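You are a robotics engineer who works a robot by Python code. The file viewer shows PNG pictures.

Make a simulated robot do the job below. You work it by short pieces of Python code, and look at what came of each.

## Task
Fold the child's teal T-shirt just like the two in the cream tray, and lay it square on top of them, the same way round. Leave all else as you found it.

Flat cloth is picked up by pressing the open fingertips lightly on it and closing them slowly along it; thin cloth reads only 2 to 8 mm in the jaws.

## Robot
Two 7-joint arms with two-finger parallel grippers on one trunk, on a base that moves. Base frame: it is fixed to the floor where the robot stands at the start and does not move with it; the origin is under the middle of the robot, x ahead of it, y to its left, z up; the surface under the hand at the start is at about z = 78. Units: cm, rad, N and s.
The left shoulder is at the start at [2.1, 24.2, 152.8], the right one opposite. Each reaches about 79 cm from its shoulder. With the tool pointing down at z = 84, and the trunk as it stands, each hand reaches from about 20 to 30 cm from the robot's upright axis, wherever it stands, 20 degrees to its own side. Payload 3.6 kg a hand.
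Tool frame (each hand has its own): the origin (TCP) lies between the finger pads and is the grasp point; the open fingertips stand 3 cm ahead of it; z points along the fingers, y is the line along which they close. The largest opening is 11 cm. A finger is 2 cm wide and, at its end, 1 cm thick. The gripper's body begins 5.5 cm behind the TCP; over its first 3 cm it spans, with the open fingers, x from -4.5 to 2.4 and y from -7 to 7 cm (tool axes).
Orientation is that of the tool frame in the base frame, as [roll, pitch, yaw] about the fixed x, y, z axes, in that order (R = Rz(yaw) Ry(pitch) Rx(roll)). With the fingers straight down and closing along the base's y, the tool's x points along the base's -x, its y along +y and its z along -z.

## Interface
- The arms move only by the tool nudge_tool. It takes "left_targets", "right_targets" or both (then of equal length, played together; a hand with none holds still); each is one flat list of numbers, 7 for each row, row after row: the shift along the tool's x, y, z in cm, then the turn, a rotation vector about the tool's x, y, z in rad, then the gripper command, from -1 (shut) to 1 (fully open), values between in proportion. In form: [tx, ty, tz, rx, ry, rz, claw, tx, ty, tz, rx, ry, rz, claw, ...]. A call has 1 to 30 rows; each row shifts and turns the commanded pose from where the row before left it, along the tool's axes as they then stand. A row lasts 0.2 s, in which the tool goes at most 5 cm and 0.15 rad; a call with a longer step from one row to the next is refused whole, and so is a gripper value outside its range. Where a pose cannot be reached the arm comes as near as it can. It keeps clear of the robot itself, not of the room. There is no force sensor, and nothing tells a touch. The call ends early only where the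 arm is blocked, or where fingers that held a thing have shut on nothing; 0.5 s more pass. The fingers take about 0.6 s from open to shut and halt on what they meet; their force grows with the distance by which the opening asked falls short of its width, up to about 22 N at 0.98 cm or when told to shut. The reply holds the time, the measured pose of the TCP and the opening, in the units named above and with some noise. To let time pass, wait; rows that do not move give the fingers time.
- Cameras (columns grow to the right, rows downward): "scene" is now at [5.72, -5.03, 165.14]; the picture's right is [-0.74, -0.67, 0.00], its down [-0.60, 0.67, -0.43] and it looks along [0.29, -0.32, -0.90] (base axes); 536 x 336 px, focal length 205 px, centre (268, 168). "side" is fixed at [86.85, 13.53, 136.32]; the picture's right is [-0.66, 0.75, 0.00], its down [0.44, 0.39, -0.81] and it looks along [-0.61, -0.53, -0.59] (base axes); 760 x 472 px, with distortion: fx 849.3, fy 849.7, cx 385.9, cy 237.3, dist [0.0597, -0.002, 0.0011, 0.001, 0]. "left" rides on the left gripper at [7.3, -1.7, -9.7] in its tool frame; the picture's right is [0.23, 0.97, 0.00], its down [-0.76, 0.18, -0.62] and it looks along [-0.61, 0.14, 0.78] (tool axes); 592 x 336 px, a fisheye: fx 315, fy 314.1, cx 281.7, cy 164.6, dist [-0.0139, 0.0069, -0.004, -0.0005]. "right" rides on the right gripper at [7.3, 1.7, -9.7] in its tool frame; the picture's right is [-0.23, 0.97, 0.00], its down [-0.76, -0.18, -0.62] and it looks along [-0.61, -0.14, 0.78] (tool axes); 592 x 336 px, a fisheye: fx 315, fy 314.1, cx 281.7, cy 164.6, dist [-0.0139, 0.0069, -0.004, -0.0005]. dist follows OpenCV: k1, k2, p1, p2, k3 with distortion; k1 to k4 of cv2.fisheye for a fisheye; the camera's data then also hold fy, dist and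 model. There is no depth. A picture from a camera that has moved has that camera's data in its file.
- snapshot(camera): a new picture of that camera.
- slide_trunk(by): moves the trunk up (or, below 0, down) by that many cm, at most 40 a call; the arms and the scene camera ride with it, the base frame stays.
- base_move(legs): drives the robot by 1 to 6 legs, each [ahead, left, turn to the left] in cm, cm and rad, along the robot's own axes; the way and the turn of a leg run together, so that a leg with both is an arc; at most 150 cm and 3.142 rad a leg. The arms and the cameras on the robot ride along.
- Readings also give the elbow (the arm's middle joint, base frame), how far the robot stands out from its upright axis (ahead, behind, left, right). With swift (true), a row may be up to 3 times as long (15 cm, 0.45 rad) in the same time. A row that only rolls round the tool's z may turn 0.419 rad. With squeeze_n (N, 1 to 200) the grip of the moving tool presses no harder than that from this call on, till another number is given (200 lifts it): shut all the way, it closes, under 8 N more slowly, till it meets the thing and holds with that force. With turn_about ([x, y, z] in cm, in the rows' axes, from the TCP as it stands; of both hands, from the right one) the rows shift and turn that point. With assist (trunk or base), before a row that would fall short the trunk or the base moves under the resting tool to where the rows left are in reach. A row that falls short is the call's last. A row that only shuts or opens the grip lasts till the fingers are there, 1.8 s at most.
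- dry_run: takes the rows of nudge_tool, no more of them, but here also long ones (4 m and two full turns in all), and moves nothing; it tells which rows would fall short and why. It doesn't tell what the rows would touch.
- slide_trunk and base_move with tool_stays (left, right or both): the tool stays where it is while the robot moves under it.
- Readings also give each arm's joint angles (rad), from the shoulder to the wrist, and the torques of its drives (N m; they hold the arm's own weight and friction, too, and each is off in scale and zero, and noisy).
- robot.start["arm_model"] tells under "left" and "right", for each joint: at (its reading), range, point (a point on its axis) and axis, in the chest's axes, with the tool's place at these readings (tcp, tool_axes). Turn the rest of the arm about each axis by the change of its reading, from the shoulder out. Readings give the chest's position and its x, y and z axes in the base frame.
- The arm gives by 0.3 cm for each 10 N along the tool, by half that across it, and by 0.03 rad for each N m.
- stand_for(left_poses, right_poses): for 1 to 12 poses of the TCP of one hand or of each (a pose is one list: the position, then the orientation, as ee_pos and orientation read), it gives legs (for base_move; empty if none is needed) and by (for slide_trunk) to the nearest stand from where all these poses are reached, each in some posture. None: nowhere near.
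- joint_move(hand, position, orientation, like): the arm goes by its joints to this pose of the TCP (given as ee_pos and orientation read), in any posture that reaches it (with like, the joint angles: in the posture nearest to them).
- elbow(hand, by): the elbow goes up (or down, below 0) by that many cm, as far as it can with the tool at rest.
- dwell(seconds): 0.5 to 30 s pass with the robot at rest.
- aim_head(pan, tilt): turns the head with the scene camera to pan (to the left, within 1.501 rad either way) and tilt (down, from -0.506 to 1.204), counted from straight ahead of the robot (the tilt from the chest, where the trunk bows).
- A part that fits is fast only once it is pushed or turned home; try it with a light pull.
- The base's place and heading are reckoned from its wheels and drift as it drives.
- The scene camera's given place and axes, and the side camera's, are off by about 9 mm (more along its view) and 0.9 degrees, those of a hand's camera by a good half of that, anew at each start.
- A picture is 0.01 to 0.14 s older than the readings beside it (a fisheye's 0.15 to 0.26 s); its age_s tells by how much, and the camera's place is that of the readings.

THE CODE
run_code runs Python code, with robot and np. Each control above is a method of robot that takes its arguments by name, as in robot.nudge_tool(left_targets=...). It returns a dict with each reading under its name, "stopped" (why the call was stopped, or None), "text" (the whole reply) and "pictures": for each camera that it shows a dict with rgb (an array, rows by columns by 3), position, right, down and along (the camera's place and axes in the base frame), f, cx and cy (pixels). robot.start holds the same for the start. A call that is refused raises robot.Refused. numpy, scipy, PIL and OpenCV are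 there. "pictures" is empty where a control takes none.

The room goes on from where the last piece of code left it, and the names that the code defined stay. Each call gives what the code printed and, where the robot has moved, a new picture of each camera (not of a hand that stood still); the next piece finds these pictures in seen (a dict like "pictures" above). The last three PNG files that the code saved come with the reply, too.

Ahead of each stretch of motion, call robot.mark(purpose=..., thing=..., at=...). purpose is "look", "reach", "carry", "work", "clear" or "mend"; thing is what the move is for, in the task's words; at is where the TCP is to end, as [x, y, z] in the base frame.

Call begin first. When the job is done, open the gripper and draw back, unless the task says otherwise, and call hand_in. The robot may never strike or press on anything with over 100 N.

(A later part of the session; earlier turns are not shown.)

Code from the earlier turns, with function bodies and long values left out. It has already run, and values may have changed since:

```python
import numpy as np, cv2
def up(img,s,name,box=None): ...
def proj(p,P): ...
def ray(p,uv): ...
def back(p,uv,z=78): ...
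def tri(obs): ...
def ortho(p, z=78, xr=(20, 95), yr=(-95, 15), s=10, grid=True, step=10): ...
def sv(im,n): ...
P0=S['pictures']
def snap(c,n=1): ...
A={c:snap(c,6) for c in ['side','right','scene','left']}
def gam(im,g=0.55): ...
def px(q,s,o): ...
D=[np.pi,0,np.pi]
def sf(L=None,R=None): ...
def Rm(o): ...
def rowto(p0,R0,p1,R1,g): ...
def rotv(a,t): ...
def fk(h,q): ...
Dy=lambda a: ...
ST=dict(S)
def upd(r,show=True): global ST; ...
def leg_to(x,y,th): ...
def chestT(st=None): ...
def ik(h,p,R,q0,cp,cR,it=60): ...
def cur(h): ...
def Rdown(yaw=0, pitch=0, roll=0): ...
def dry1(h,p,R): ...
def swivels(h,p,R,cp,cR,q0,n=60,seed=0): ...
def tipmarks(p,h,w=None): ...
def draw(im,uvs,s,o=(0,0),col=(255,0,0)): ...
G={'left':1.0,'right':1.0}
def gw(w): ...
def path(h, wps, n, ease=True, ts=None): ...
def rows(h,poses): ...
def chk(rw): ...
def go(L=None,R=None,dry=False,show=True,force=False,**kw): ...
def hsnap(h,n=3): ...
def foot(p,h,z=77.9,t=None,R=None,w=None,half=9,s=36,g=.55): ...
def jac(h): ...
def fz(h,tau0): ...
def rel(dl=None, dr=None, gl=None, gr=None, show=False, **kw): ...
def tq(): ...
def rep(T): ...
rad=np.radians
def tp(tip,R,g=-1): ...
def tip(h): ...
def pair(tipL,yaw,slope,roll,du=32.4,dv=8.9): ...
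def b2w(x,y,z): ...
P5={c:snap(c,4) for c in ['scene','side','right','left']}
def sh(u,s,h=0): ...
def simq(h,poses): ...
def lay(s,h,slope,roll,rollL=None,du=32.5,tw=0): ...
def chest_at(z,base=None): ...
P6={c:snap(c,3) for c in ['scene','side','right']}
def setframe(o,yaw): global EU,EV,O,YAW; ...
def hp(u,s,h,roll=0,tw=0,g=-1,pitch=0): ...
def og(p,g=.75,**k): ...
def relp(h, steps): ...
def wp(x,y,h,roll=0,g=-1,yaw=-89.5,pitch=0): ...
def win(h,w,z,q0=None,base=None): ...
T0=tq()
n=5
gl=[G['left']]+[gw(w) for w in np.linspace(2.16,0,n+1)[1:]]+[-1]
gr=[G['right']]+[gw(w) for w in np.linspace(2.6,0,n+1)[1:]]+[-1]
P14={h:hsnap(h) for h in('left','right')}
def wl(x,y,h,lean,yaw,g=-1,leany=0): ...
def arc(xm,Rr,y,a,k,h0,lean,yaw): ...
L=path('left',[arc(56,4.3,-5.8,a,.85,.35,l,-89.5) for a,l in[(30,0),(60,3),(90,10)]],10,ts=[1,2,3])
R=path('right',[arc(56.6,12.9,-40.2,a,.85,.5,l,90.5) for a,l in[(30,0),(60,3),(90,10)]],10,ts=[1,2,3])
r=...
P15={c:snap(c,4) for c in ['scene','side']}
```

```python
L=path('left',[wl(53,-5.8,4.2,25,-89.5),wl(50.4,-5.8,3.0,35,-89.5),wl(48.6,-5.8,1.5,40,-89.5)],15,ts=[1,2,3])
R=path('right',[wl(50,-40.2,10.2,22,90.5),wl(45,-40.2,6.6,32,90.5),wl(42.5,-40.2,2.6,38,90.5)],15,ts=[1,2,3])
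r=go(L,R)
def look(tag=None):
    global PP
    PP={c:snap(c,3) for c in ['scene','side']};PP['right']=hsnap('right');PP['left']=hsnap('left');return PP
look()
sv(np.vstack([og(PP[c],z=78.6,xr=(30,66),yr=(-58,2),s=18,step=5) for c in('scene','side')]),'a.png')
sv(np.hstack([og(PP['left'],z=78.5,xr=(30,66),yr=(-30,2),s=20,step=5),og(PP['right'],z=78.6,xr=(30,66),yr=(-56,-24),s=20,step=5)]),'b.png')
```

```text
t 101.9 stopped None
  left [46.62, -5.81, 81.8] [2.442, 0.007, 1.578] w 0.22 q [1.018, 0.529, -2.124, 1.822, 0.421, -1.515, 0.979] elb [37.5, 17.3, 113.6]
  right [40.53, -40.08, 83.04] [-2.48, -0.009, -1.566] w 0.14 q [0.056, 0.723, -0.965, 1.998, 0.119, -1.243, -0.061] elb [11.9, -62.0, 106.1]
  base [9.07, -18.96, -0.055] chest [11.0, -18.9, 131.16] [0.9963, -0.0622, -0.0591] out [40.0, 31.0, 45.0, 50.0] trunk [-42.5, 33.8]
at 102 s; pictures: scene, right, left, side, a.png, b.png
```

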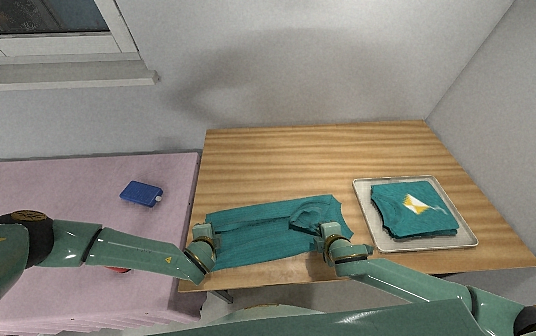

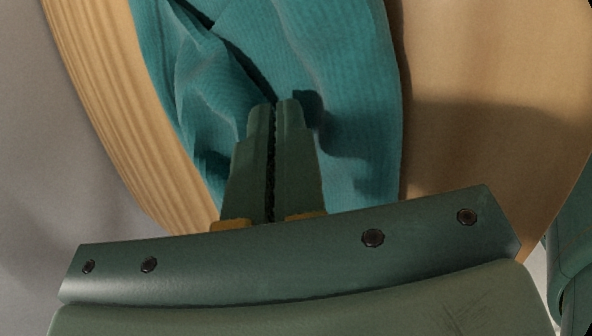

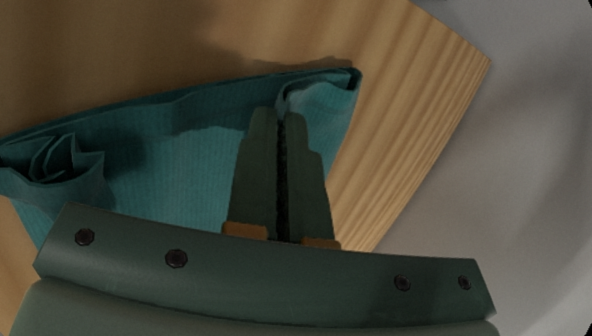

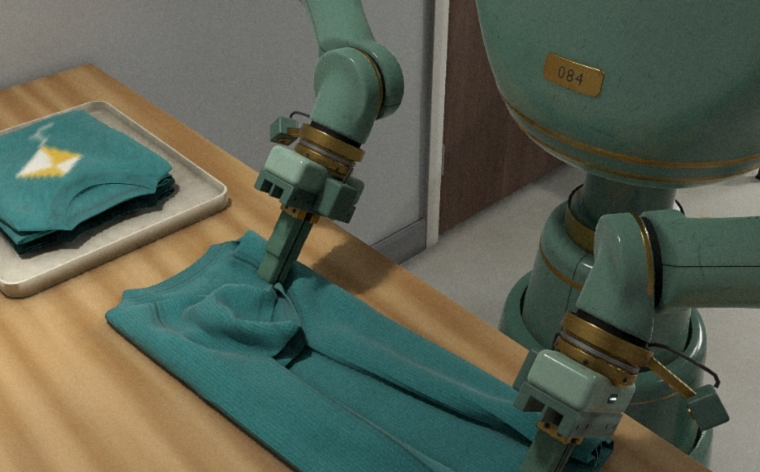

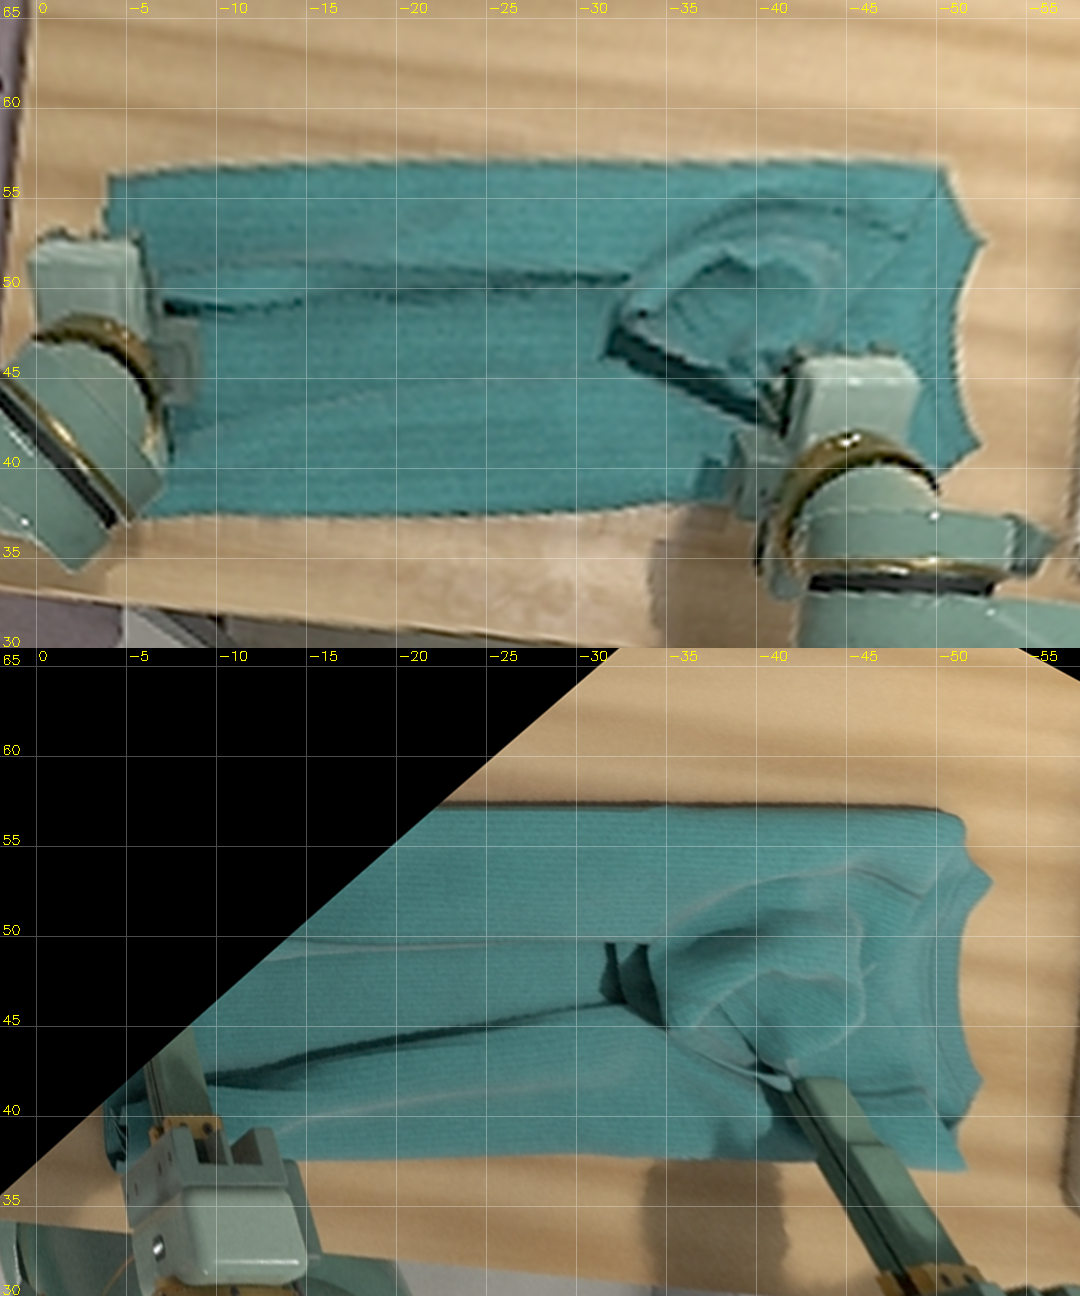

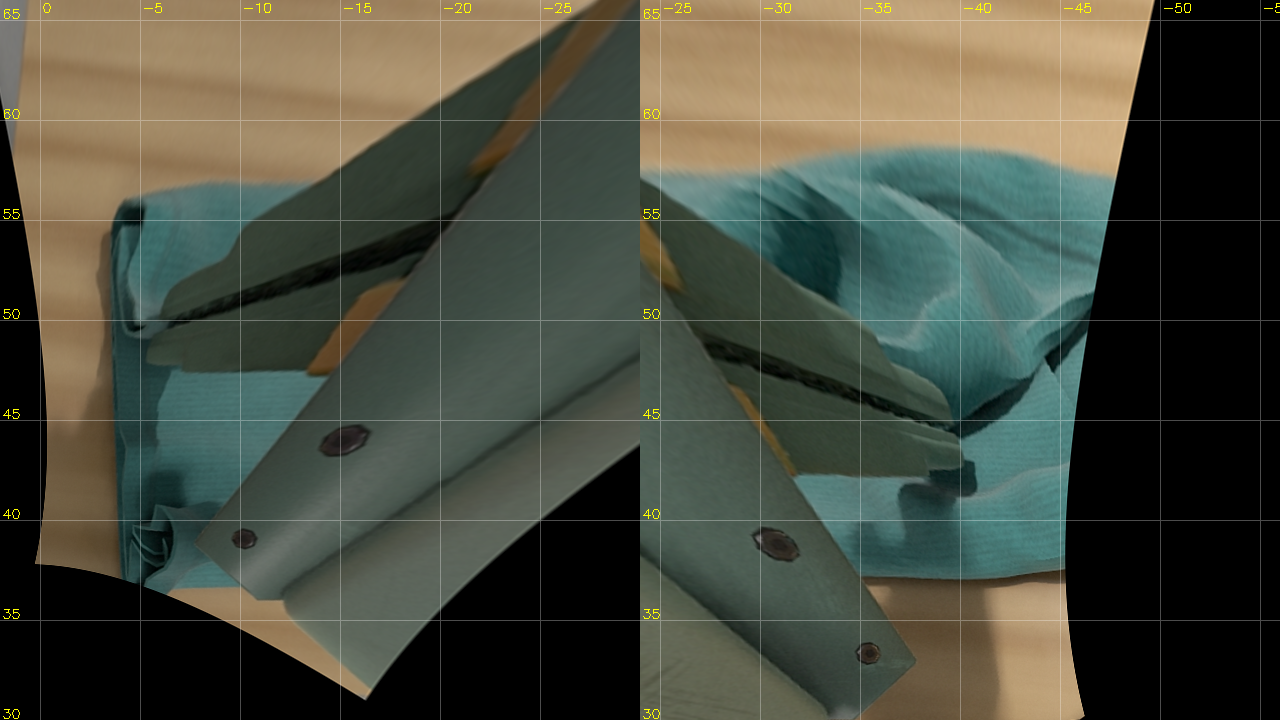

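```python
robot.mark(purpose='clear',thing="teal T-shirt: let the second side go",at=[38,-40,89])
L=path('left',[wl(48.2,-5.8,1.2,40,-89.5),wl(48.4,-5.8,2.0,40,-89.5,gw(2.2)),wl(46.5,-5.8,4.5,35,-89.5,gw(2.6)),wl(46,-6,9,15,-89.5,gw(3))],14,ts=[.25,.5,.72,1])
R=path('right',[wl(41.4,-40.2,1.6,38,90.5),wl(41.6,-40.2,2.4,38,90.5,gw(2.2)),wl(40,-40.2,5,33,90.5,gw(2.6)),wl(41,-42,9,15,90.5,gw(3))],14,ts=[.25,.5,.72,1])
r=go(L,R)
look()
sv(np.vstack([og(PP[c],z=78.6,xr=(30,66),yr=(-58,2),s=18,step=5) for c in('scene','side')]),'a.png')
up(gam(PP['side']['f32'],.7),4,'b.png',(90,200,450,472))
up(gam(PP['left']['f32'],.6),4,'c.png',(60,0,420,230))
```

```text
t 105.5 stopped None
  left [45.22, -6.04, 89.94] [2.875, 0.002, 1.574] w 2.86 q [1.309, 0.63, -2.035, 2.053, 1.11, -1.415, 0.623] elb [40.4, 19.8, 121.41]
  right [40.34, -42.1, 89.84] [-2.884, 0.005, -1.56] w 3.09 q [0.229, 0.775, -0.801, 2.173, 1.014, -1.803, -0.115] elb [16.22, -63.81, 108.0]
  base [9.07, -18.96, -0.055] chest [11.0, -18.9, 131.19] [0.9963, -0.0622, -0.059] out [40.0, 31.0, 48.0, 52.0] trunk [-42.5, 33.8]
at 106 s; pictures: scene, right, left, side, a.png, b.png, c.png
```

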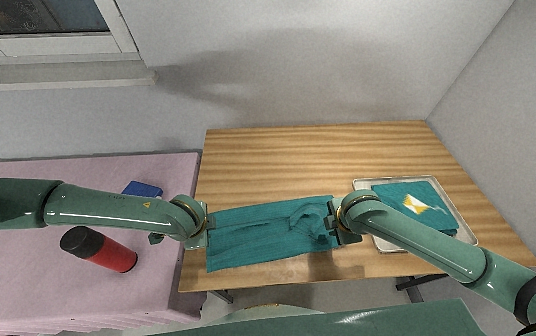

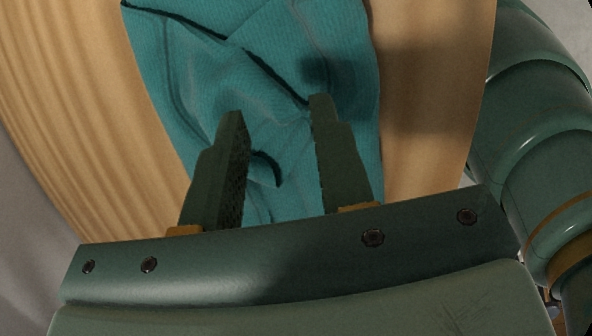

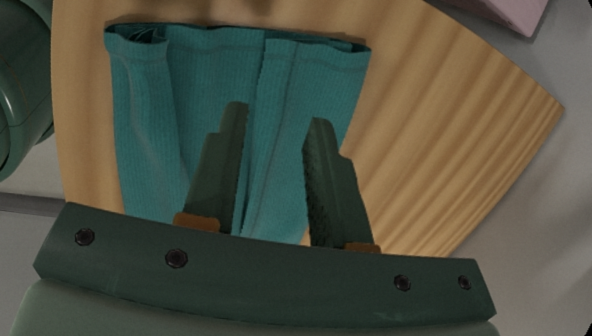

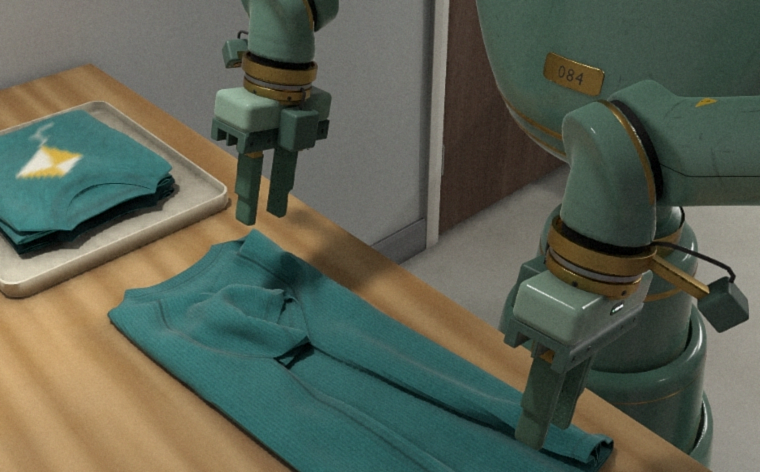

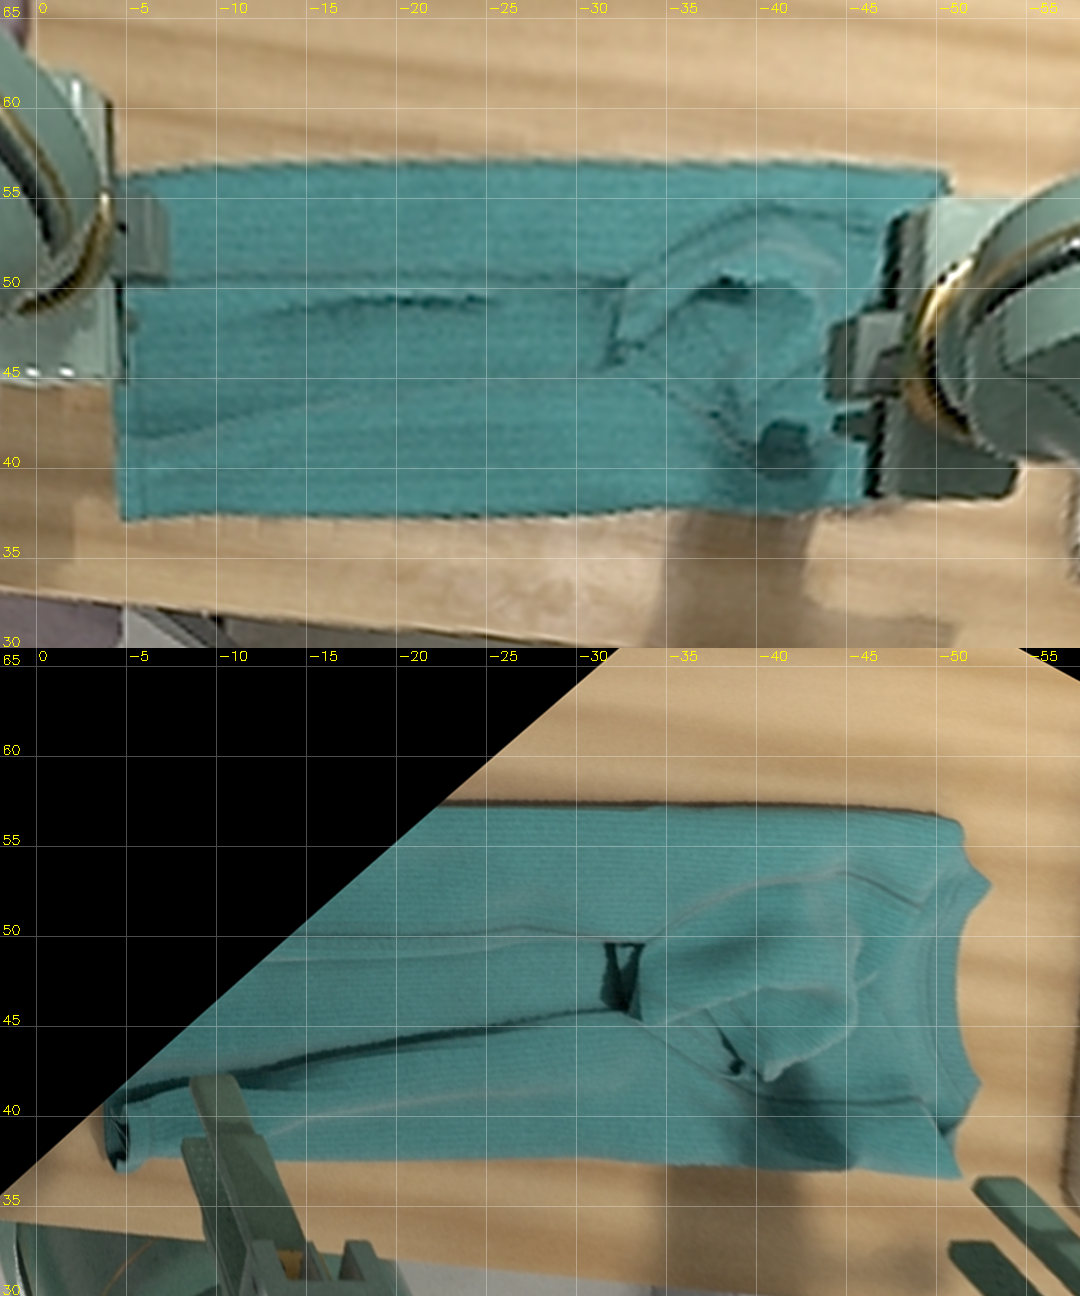

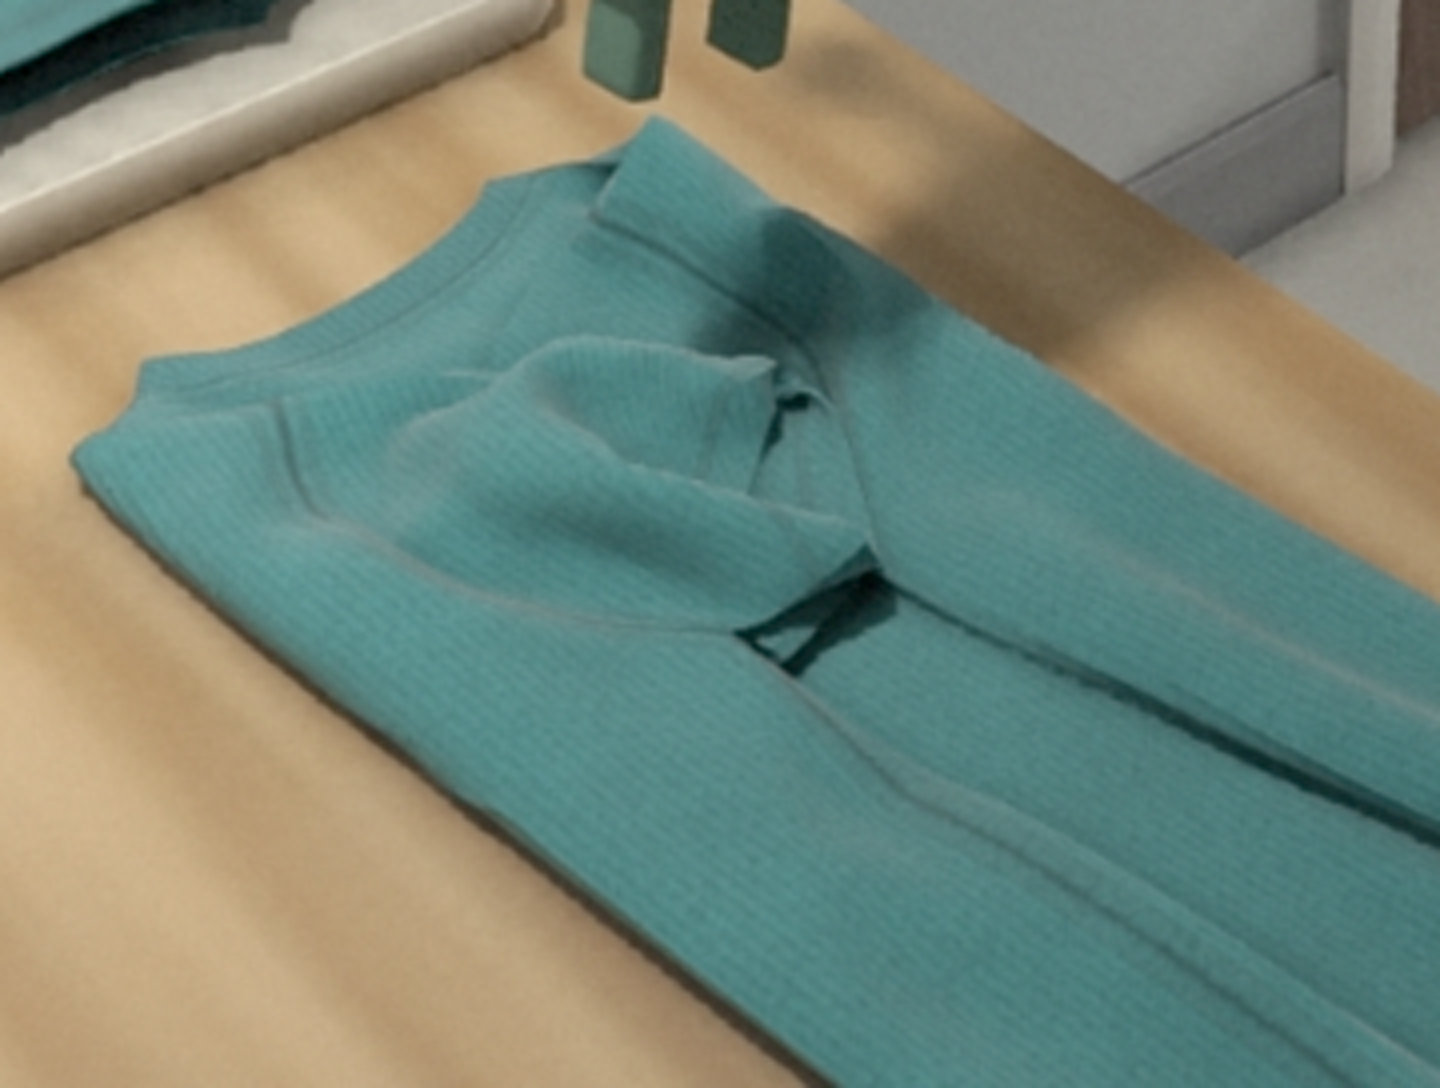

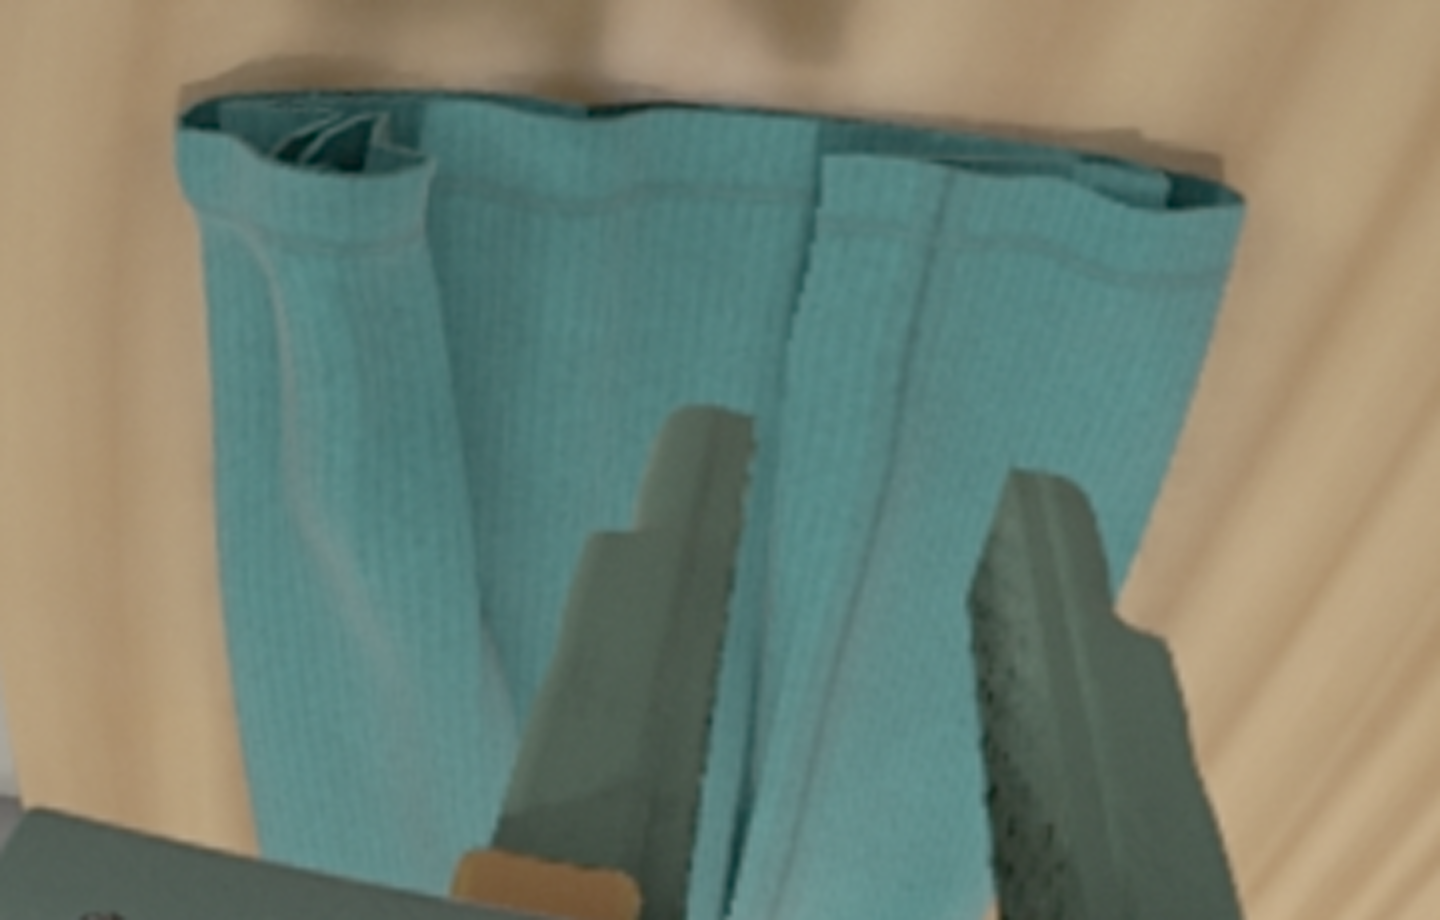

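```python
p=A['side']
for uv in [(380,268),(425,247),(440,240),(600,150)]: print('floor line',back(p,uv,0).round(1))
print('corner top/bottom rays',[back(P0['scene'],uv,z).round(0) for uv,z in[((285,38),78),((285,5),90)]])
print('room corner',tri([(P0['scene'],(285,20)),(P5['scene'],(447,90))]))
for P,uv in[(P5['scene'],(421,123)),(P5['scene'],(528,264)),(PP['scene'],(427,120))]:print('table corner',back(P,uv,78).round(1))
print('legs',tri([(P5['scene'],(231,301)),(PP['scene'],(231,303))]))
up(gam(P5['scene']['f32'],.6),4,'a.png',(170,100,536,336))
up(gam(P6['scene']['f32'],.6),4,'b.png',(170,100,536,336))
for y in(-70,-75,-80,-87):
    print(y,sf(L=[[38,y,84]+D],R=[[54,y,84]+D]),sf(R=[[38,y,84]+D],L=[[54,y,84]+D]))
```

```text
floor line [ -41.8 -101.8    0. ]
floor line [-56.5 -98.8   0. ]
floor line [-61.6 -97.7   0. ]
floor line [-132.3  -89.8    0. ]
corner top/bottom rays [array([  91., -117.,   78.]), array([ 102., -128.,   90.])]
room corner (array([ 52.22146623, -63.94378484, 124.75937277]), [array([-2.2, -0.4]), array([3.6, 1.8])])
table corner [  91.9 -114.3   78. ]
table corner [  23.1 -104.8   78. ]
table corner [  91.2 -114.9   78. ]
legs (array([ 25.61858854, -14.45048138, 102.70070174]), [array([ 1.1, -0.2]), array([-1.2,  0.2])])
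-70 ([[0.0, -37.5, 0.0]], -10.0) ([[7.5, -45.0, 0.0]], -10.0)
-75 ([[7.5, -45.0, 0.0]], -10.0) ([[7.5, -52.5, 0.0]], -10.0)
-80 ([[0.0, -45.0, 0.0]], -20.0) ([[0.0, -45.0, 0.0], [0.0, 0.0, -0.262]], -20.0)
-87 ([[0.0, -52.5, 0.0]], -20.0) ([[7.5, -52.5, 0.0], [0.0, 0.0, -0.262]], -10.0)
at 106 s; pictures: scene, side, a.png, b.png
```

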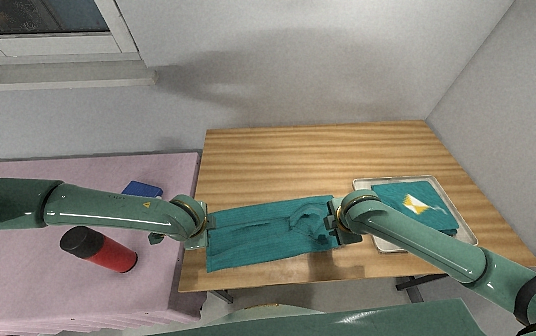

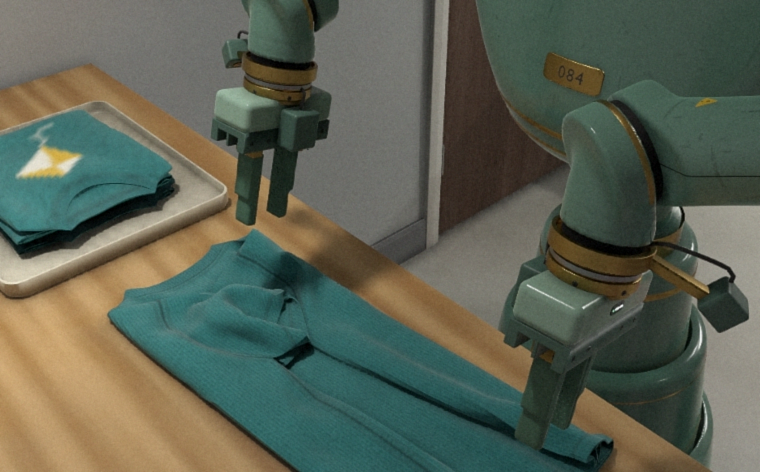

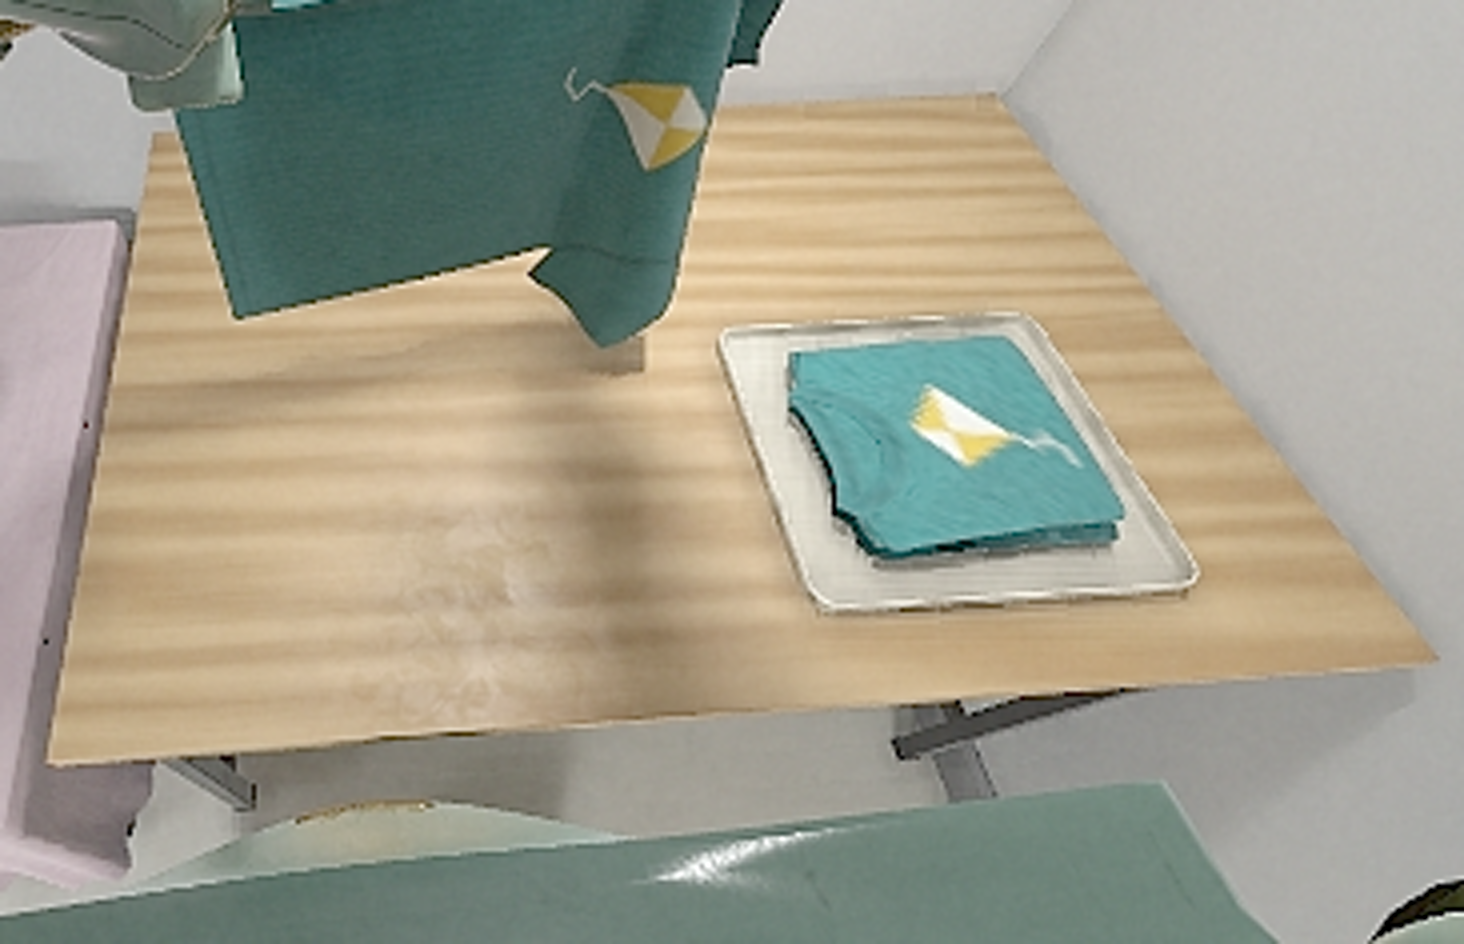

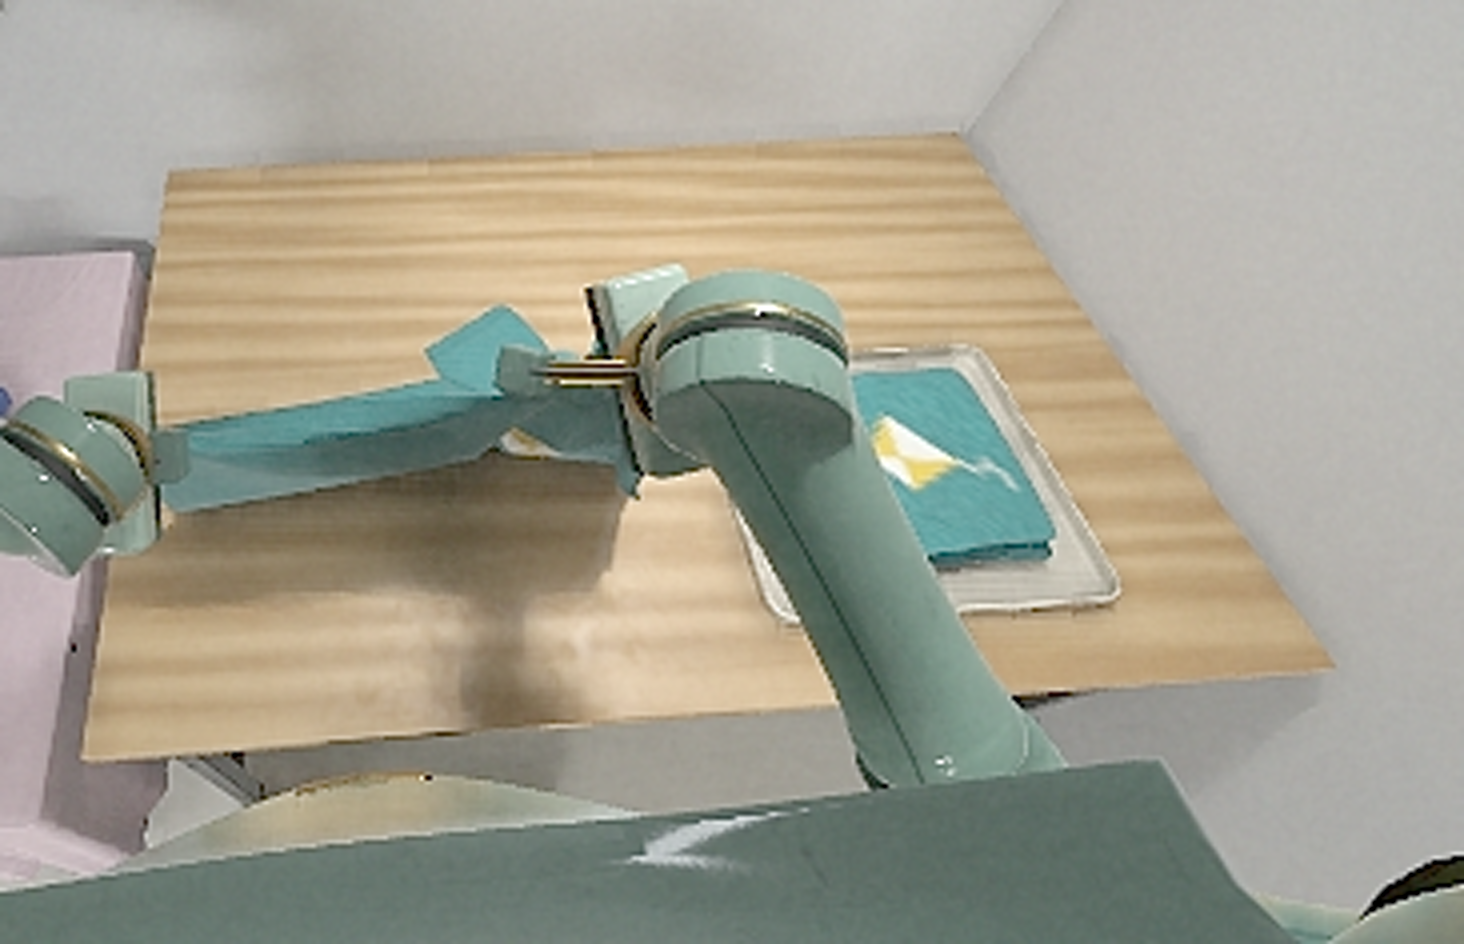

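```python
def inchest(p,cp,heading,bow):
    R=rotv([0,0,1],heading)@rotv([0,1,0],bow);q=dict(p)
    q['position']=R.T@(p['position']-np.array(cp))
    for k in('right','down','along'):q[k]=R.T@p[k]
    return q
s=A['side']
c1=inchest(s,[14.63,-23.43,116.32],.6,.171);c2=inchest(s,[15.07,-19.17,116.19],-.062,.172);c3=inchest(s,[11.07,-18.91,131.01],-.062,.060);c4=inchest(s,[10.96,-25.96,134.29],.6,.045)
print('plate',tri([(c1,(570,225)),(c2,(546,229)),(c3,(574,73)),(c4,(600,35))]))
for uv in [(446,10),(450,100),(465,170),(490,235),(520,272)]:
    d=ray(c2,uv);o=c2['position'];t=-(o[:2]@d[:2])/(d[:2]@d[:2]);print(uv,(o+t*d).round(1))
```

```text
plate (array([ 14.31679798,  -0.37541038, -27.02955704]), [array([ 1.4, -0.7]), array([ 0.1, -2.4]), array([-1.7,  2.4]), array([0.3, 0.7])])
(446, 10) [ 12.7 -13.2  -7.8]
(450, 100) [ 13.  -13.4 -17.7]
(465, 170) [ 12.1 -12.9 -27.2]
(490, 235) [ 10.1 -11.5 -37.7]
(520, 272) [  7.5  -9.3 -44.8]
at 106 s; pictures: none, as the robot has not moved
```

```python
pl=PP['left']
for uv in[(178,125),(1243,200),(820,125)]: print(back(pl,px(uv,4,(60,0)),78.6).round(1))
robot.mark(purpose='reach',thing="teal T-shirt: both hem corners",at=[54,-5.8,81.4])
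L=path('left',[wl(38.0,-6.3,4.5,0,0,gw(3.0))],13)
R=path('right',[wl(52,-30,7.5,0,150,gw(3.0))],13)
r=go(L,R)
if r:
    r=upd(robot.slide_trunk(by=-13.5,tool_stays='both'))
    print([l for l in r['text'].split('\n') if 'reach' in l or 'short' in l])
    R=path('right',[wl(54.0,-5.8,4.0,0,180,gw(3.0))],10)
    simq('right',R);go(None,R,dry=True)
```

```text
[36.2 -4.6 78.6]
[55.3 -3.8 78.6]
[46.8 -3.9 78.6]
t 108.7 stopped None
  left [38.01, -6.29, 85.46] [3.14, -0.002, -3.14] w 2.86 q [1.033, 0.651, -1.854, 2.004, 1.26, -1.482, 2.042] elb [36.9, 20.41, 115.59]
  right [51.94, -30.01, 88.48] [3.14, -0.005, -0.527] w 3.09 q [0.75, 0.281, -1.054, 1.459, 1.367, -1.979, -1.1] elb [31.69, -50.71, 108.42]
  base [9.07, -18.96, -0.055] chest [11.0, -18.92, 131.21] [0.9963, -0.0622, -0.059] out [52.0, 31.0, 48.0, 38.0] trunk [-42.5, 33.8]
t 111.3 stopped None
  left [38.04, -6.24, 85.54] [3.14, 0.0, 3.141] w 2.86 q [1.398, 0.726, -1.81, 2.431, 1.613, -1.775, 2.374] elb [42.6, 22.0, 108.8]
  right [51.98, -30.02, 88.53] [3.136, -0.003, -0.527] w 3.09 q [1.068, 0.398, -1.103, 1.855, 1.929, -2.402, -0.541] elb [38.59, -54.6, 100.5]
  base [9.07, -18.96, -0.055] chest [14.45, -19.12, 117.89] [0.986, -0.0616, -0.1549] out [52.0, 31.0, 50.0, 41.0] trunk [-29.0, 47.3]
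[]
right 4 [ 52.7 -20.9  87.2] [ 1.06  0.11 -1.13  1.63  1.8  -2.41 -0.71] 0.01 [ 40. -46.  99.]
right 8 [53.7 -9.6 85.6] [ 1.05 -0.26 -1.11  1.19  1.52 -2.26 -1.13] 0.01 [ 39. -34. 100.]
right 10 [54.  -5.8 85. ] [ 1.11 -0.38 -1.16  0.96  1.45 -2.1  -1.33] 0.23 [ 39. -31. 102.]
DRY {'right_targets': (np.float64(2.99), np.float64(0.064))} every row is in reach
at 111 s; pictures: scene, right, left, side
```

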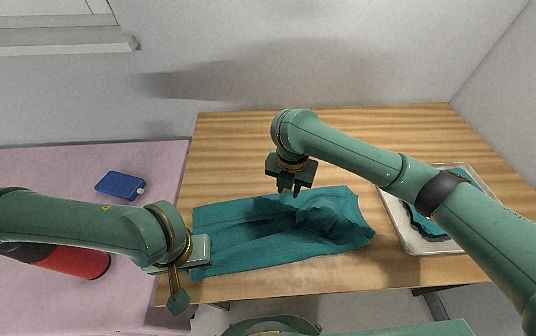

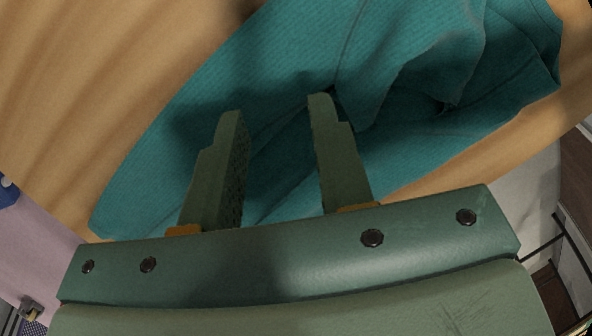

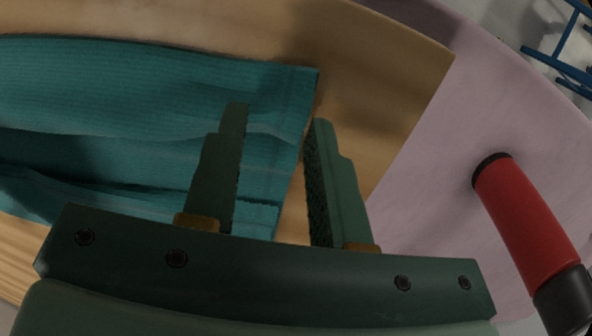

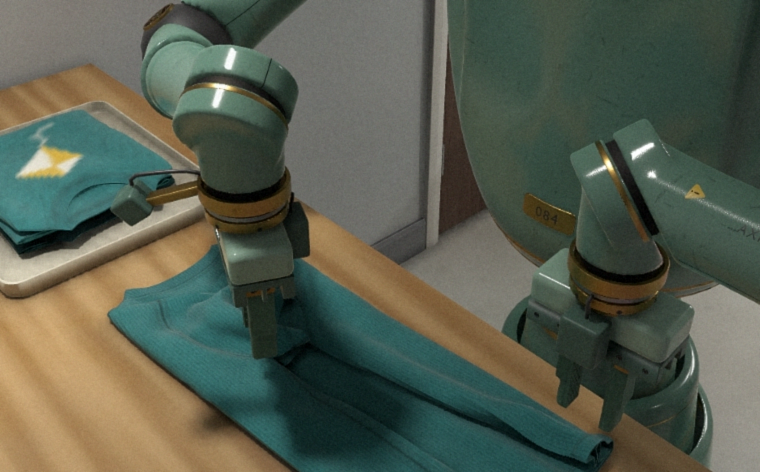

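```python
R=path('right',[wl(53.9,-5.8,3.5,0,180,gw(3.0))],10)
L=path('left',[wl(37.9,-6.4,3.5,0,0,gw(3.0))],10)
r=go(L,R)
P16={h:hsnap(h) for h in('left','right')}
sv(np.hstack([foot(P16[h],h,z=78.8,half=8,s=42,g=.65) for h in P16]),'a.png')
go(path('left',[wl(37.9,-6.4,0.3,0,0,gw(3.0))],3),path('right',[wl(53.9,-5.8,0.2,0,180,gw(3.0))],3),dry=True)
```

```text
t 113.8 stopped None
  left [37.87, -6.4, 84.45] [3.14, 0.0, 3.141] w 2.86 q [1.374, 0.717, -1.82, 2.419, 1.58, -1.77, 2.375] elb [42.61, 21.78, 108.0]
  right [53.9, -5.8, 84.55] [-3.138, 0.0, 0.001] w 3.09 q [1.096, -0.384, -1.143, 0.974, 1.428, -2.105, -1.325] elb [39.0, -30.69, 101.9]
  base [9.07, -18.96, -0.055] chest [14.54, -19.15, 117.71] [0.9857, -0.0616, -0.1567] out [54.0, 31.0, 50.0, 31.0] trunk [-29.0, 47.3]
DRY {'left_targets': (np.float64(1.26), np.float64(0.001)), 'right_targets': (np.float64(1.34), np.float64(0.001))} every row is in reach
at 114 s; pictures: scene, right, left, side, a.png
```

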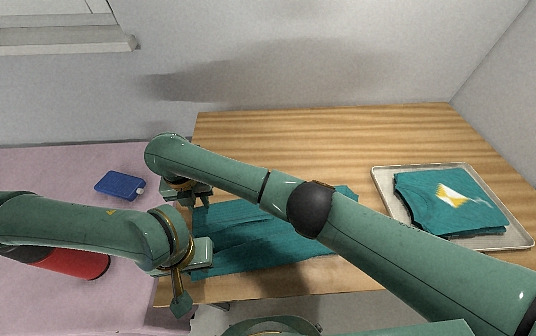

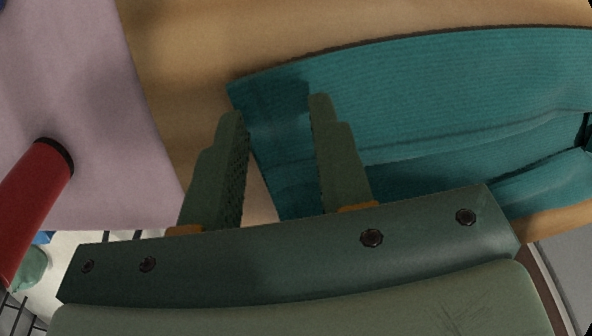

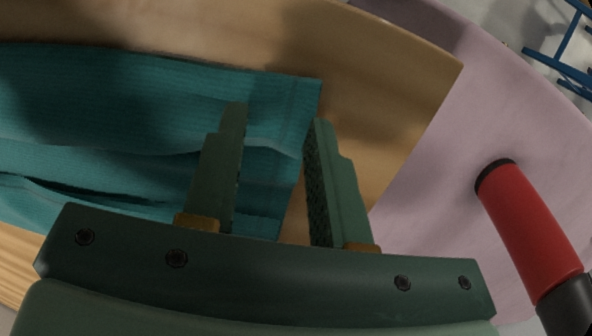

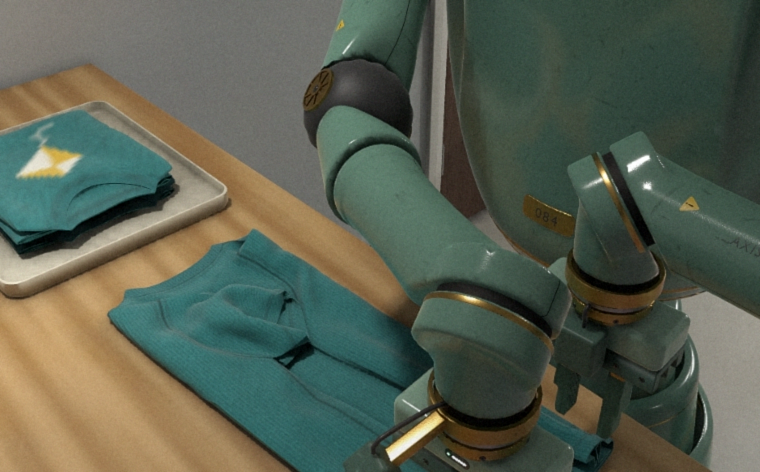

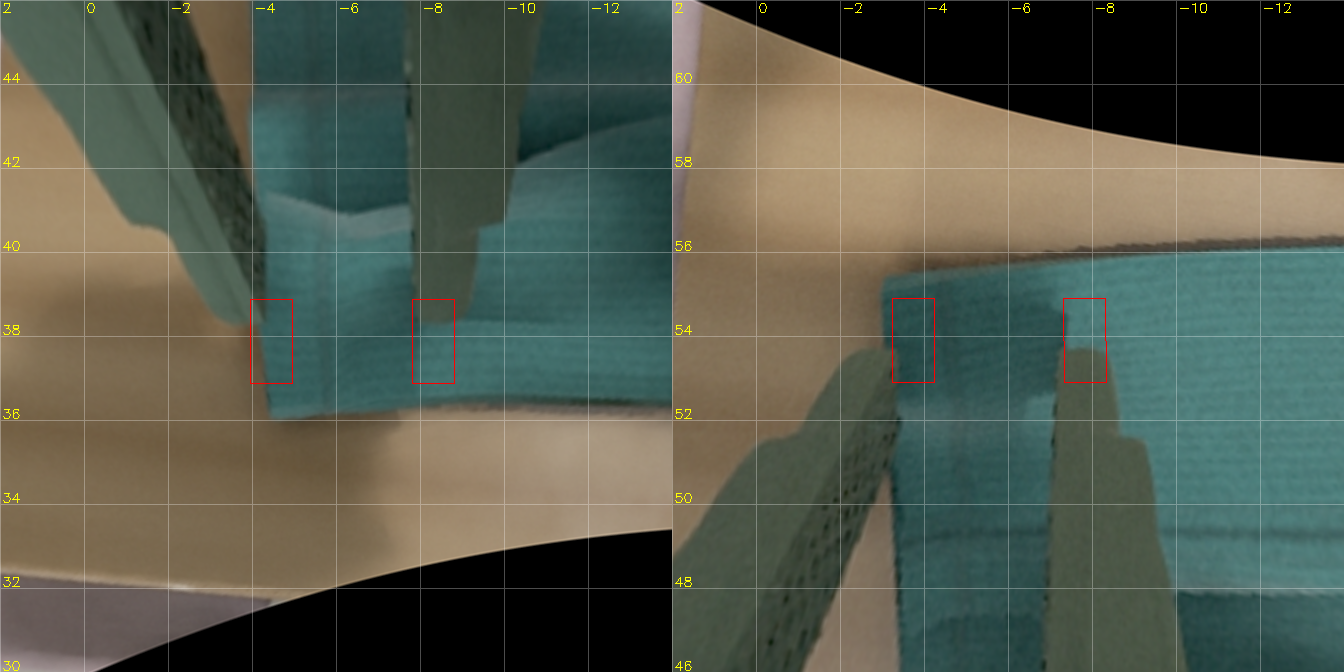

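```python
rel([[-.15,-.1,-1.1],[-.1,0,-.8],[0,0,-.45]],[[0,.2,-1.2],[0,.1,-.9],[0,0,-.55]]);T0=tq();rep(T0)
rel([[0,0,-.35],[0,0,-.3]],[[0,0,-.35],[0,0,-.3]]);rep(T0)
```

```text
115.1 [('left', [37.62, -6.5, 82.07], 2.86, (-0.0, array([-0., -0., -0.]))), ('right', [53.92, -5.46, 81.87], 2.99, (-0.0, array([-0., -0., -0.])))]
115.8 [('left', [37.58, -6.56, 81.62], 2.86, (4.5, array([-0.2,  2.1,  6.2]))), ('right', [53.85, -5.41, 81.44], 2.98, (3.5, array([-0.7, -1.4,  4.7])))]
at 116 s; pictures: scene, right, left, side
```

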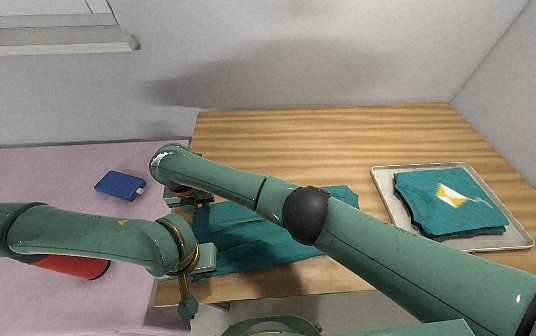

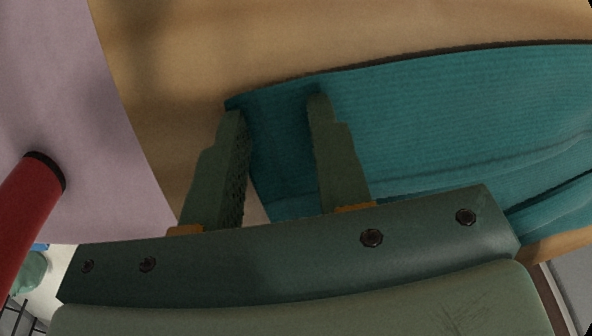

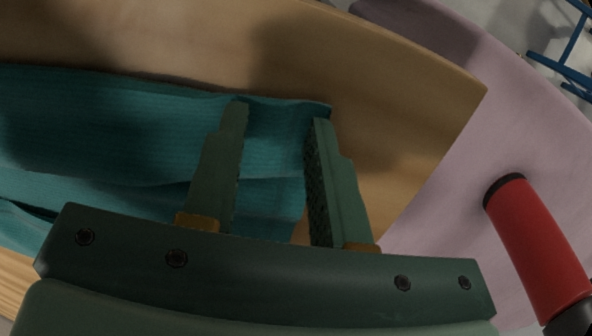

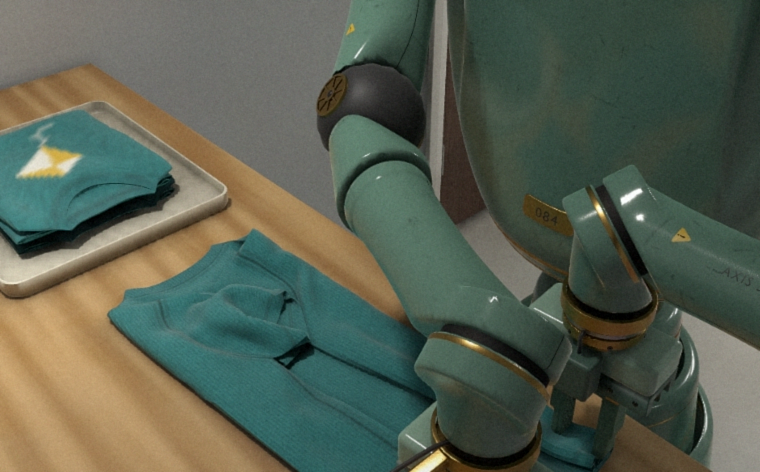

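```python
n=6
g=[gw(w) for w in np.linspace(2.9,0,n+1)[1:]]+[-1]
d=[[0,-1.1/n,-.012]]*n+[[0,0,0]]
rel(d,d,g,g);rep(T0)
P17={h:hsnap(h) for h in('left','right')}
up(np.hstack([gam(P17[h]['f32'])[30:240,170:390] for h in P17]),3.4,'a.png')
```

```text
117.4 [('left', [37.6, -7.53, 81.58], 0.22, (3.0, array([0.1, 3.1, 5.2]))), ('right', [53.83, -6.35, 81.43], 0.22, (7.7, array([0.7, 2.6, 5.6])))]
at 118 s; pictures: scene, right, left, side, a.png
```

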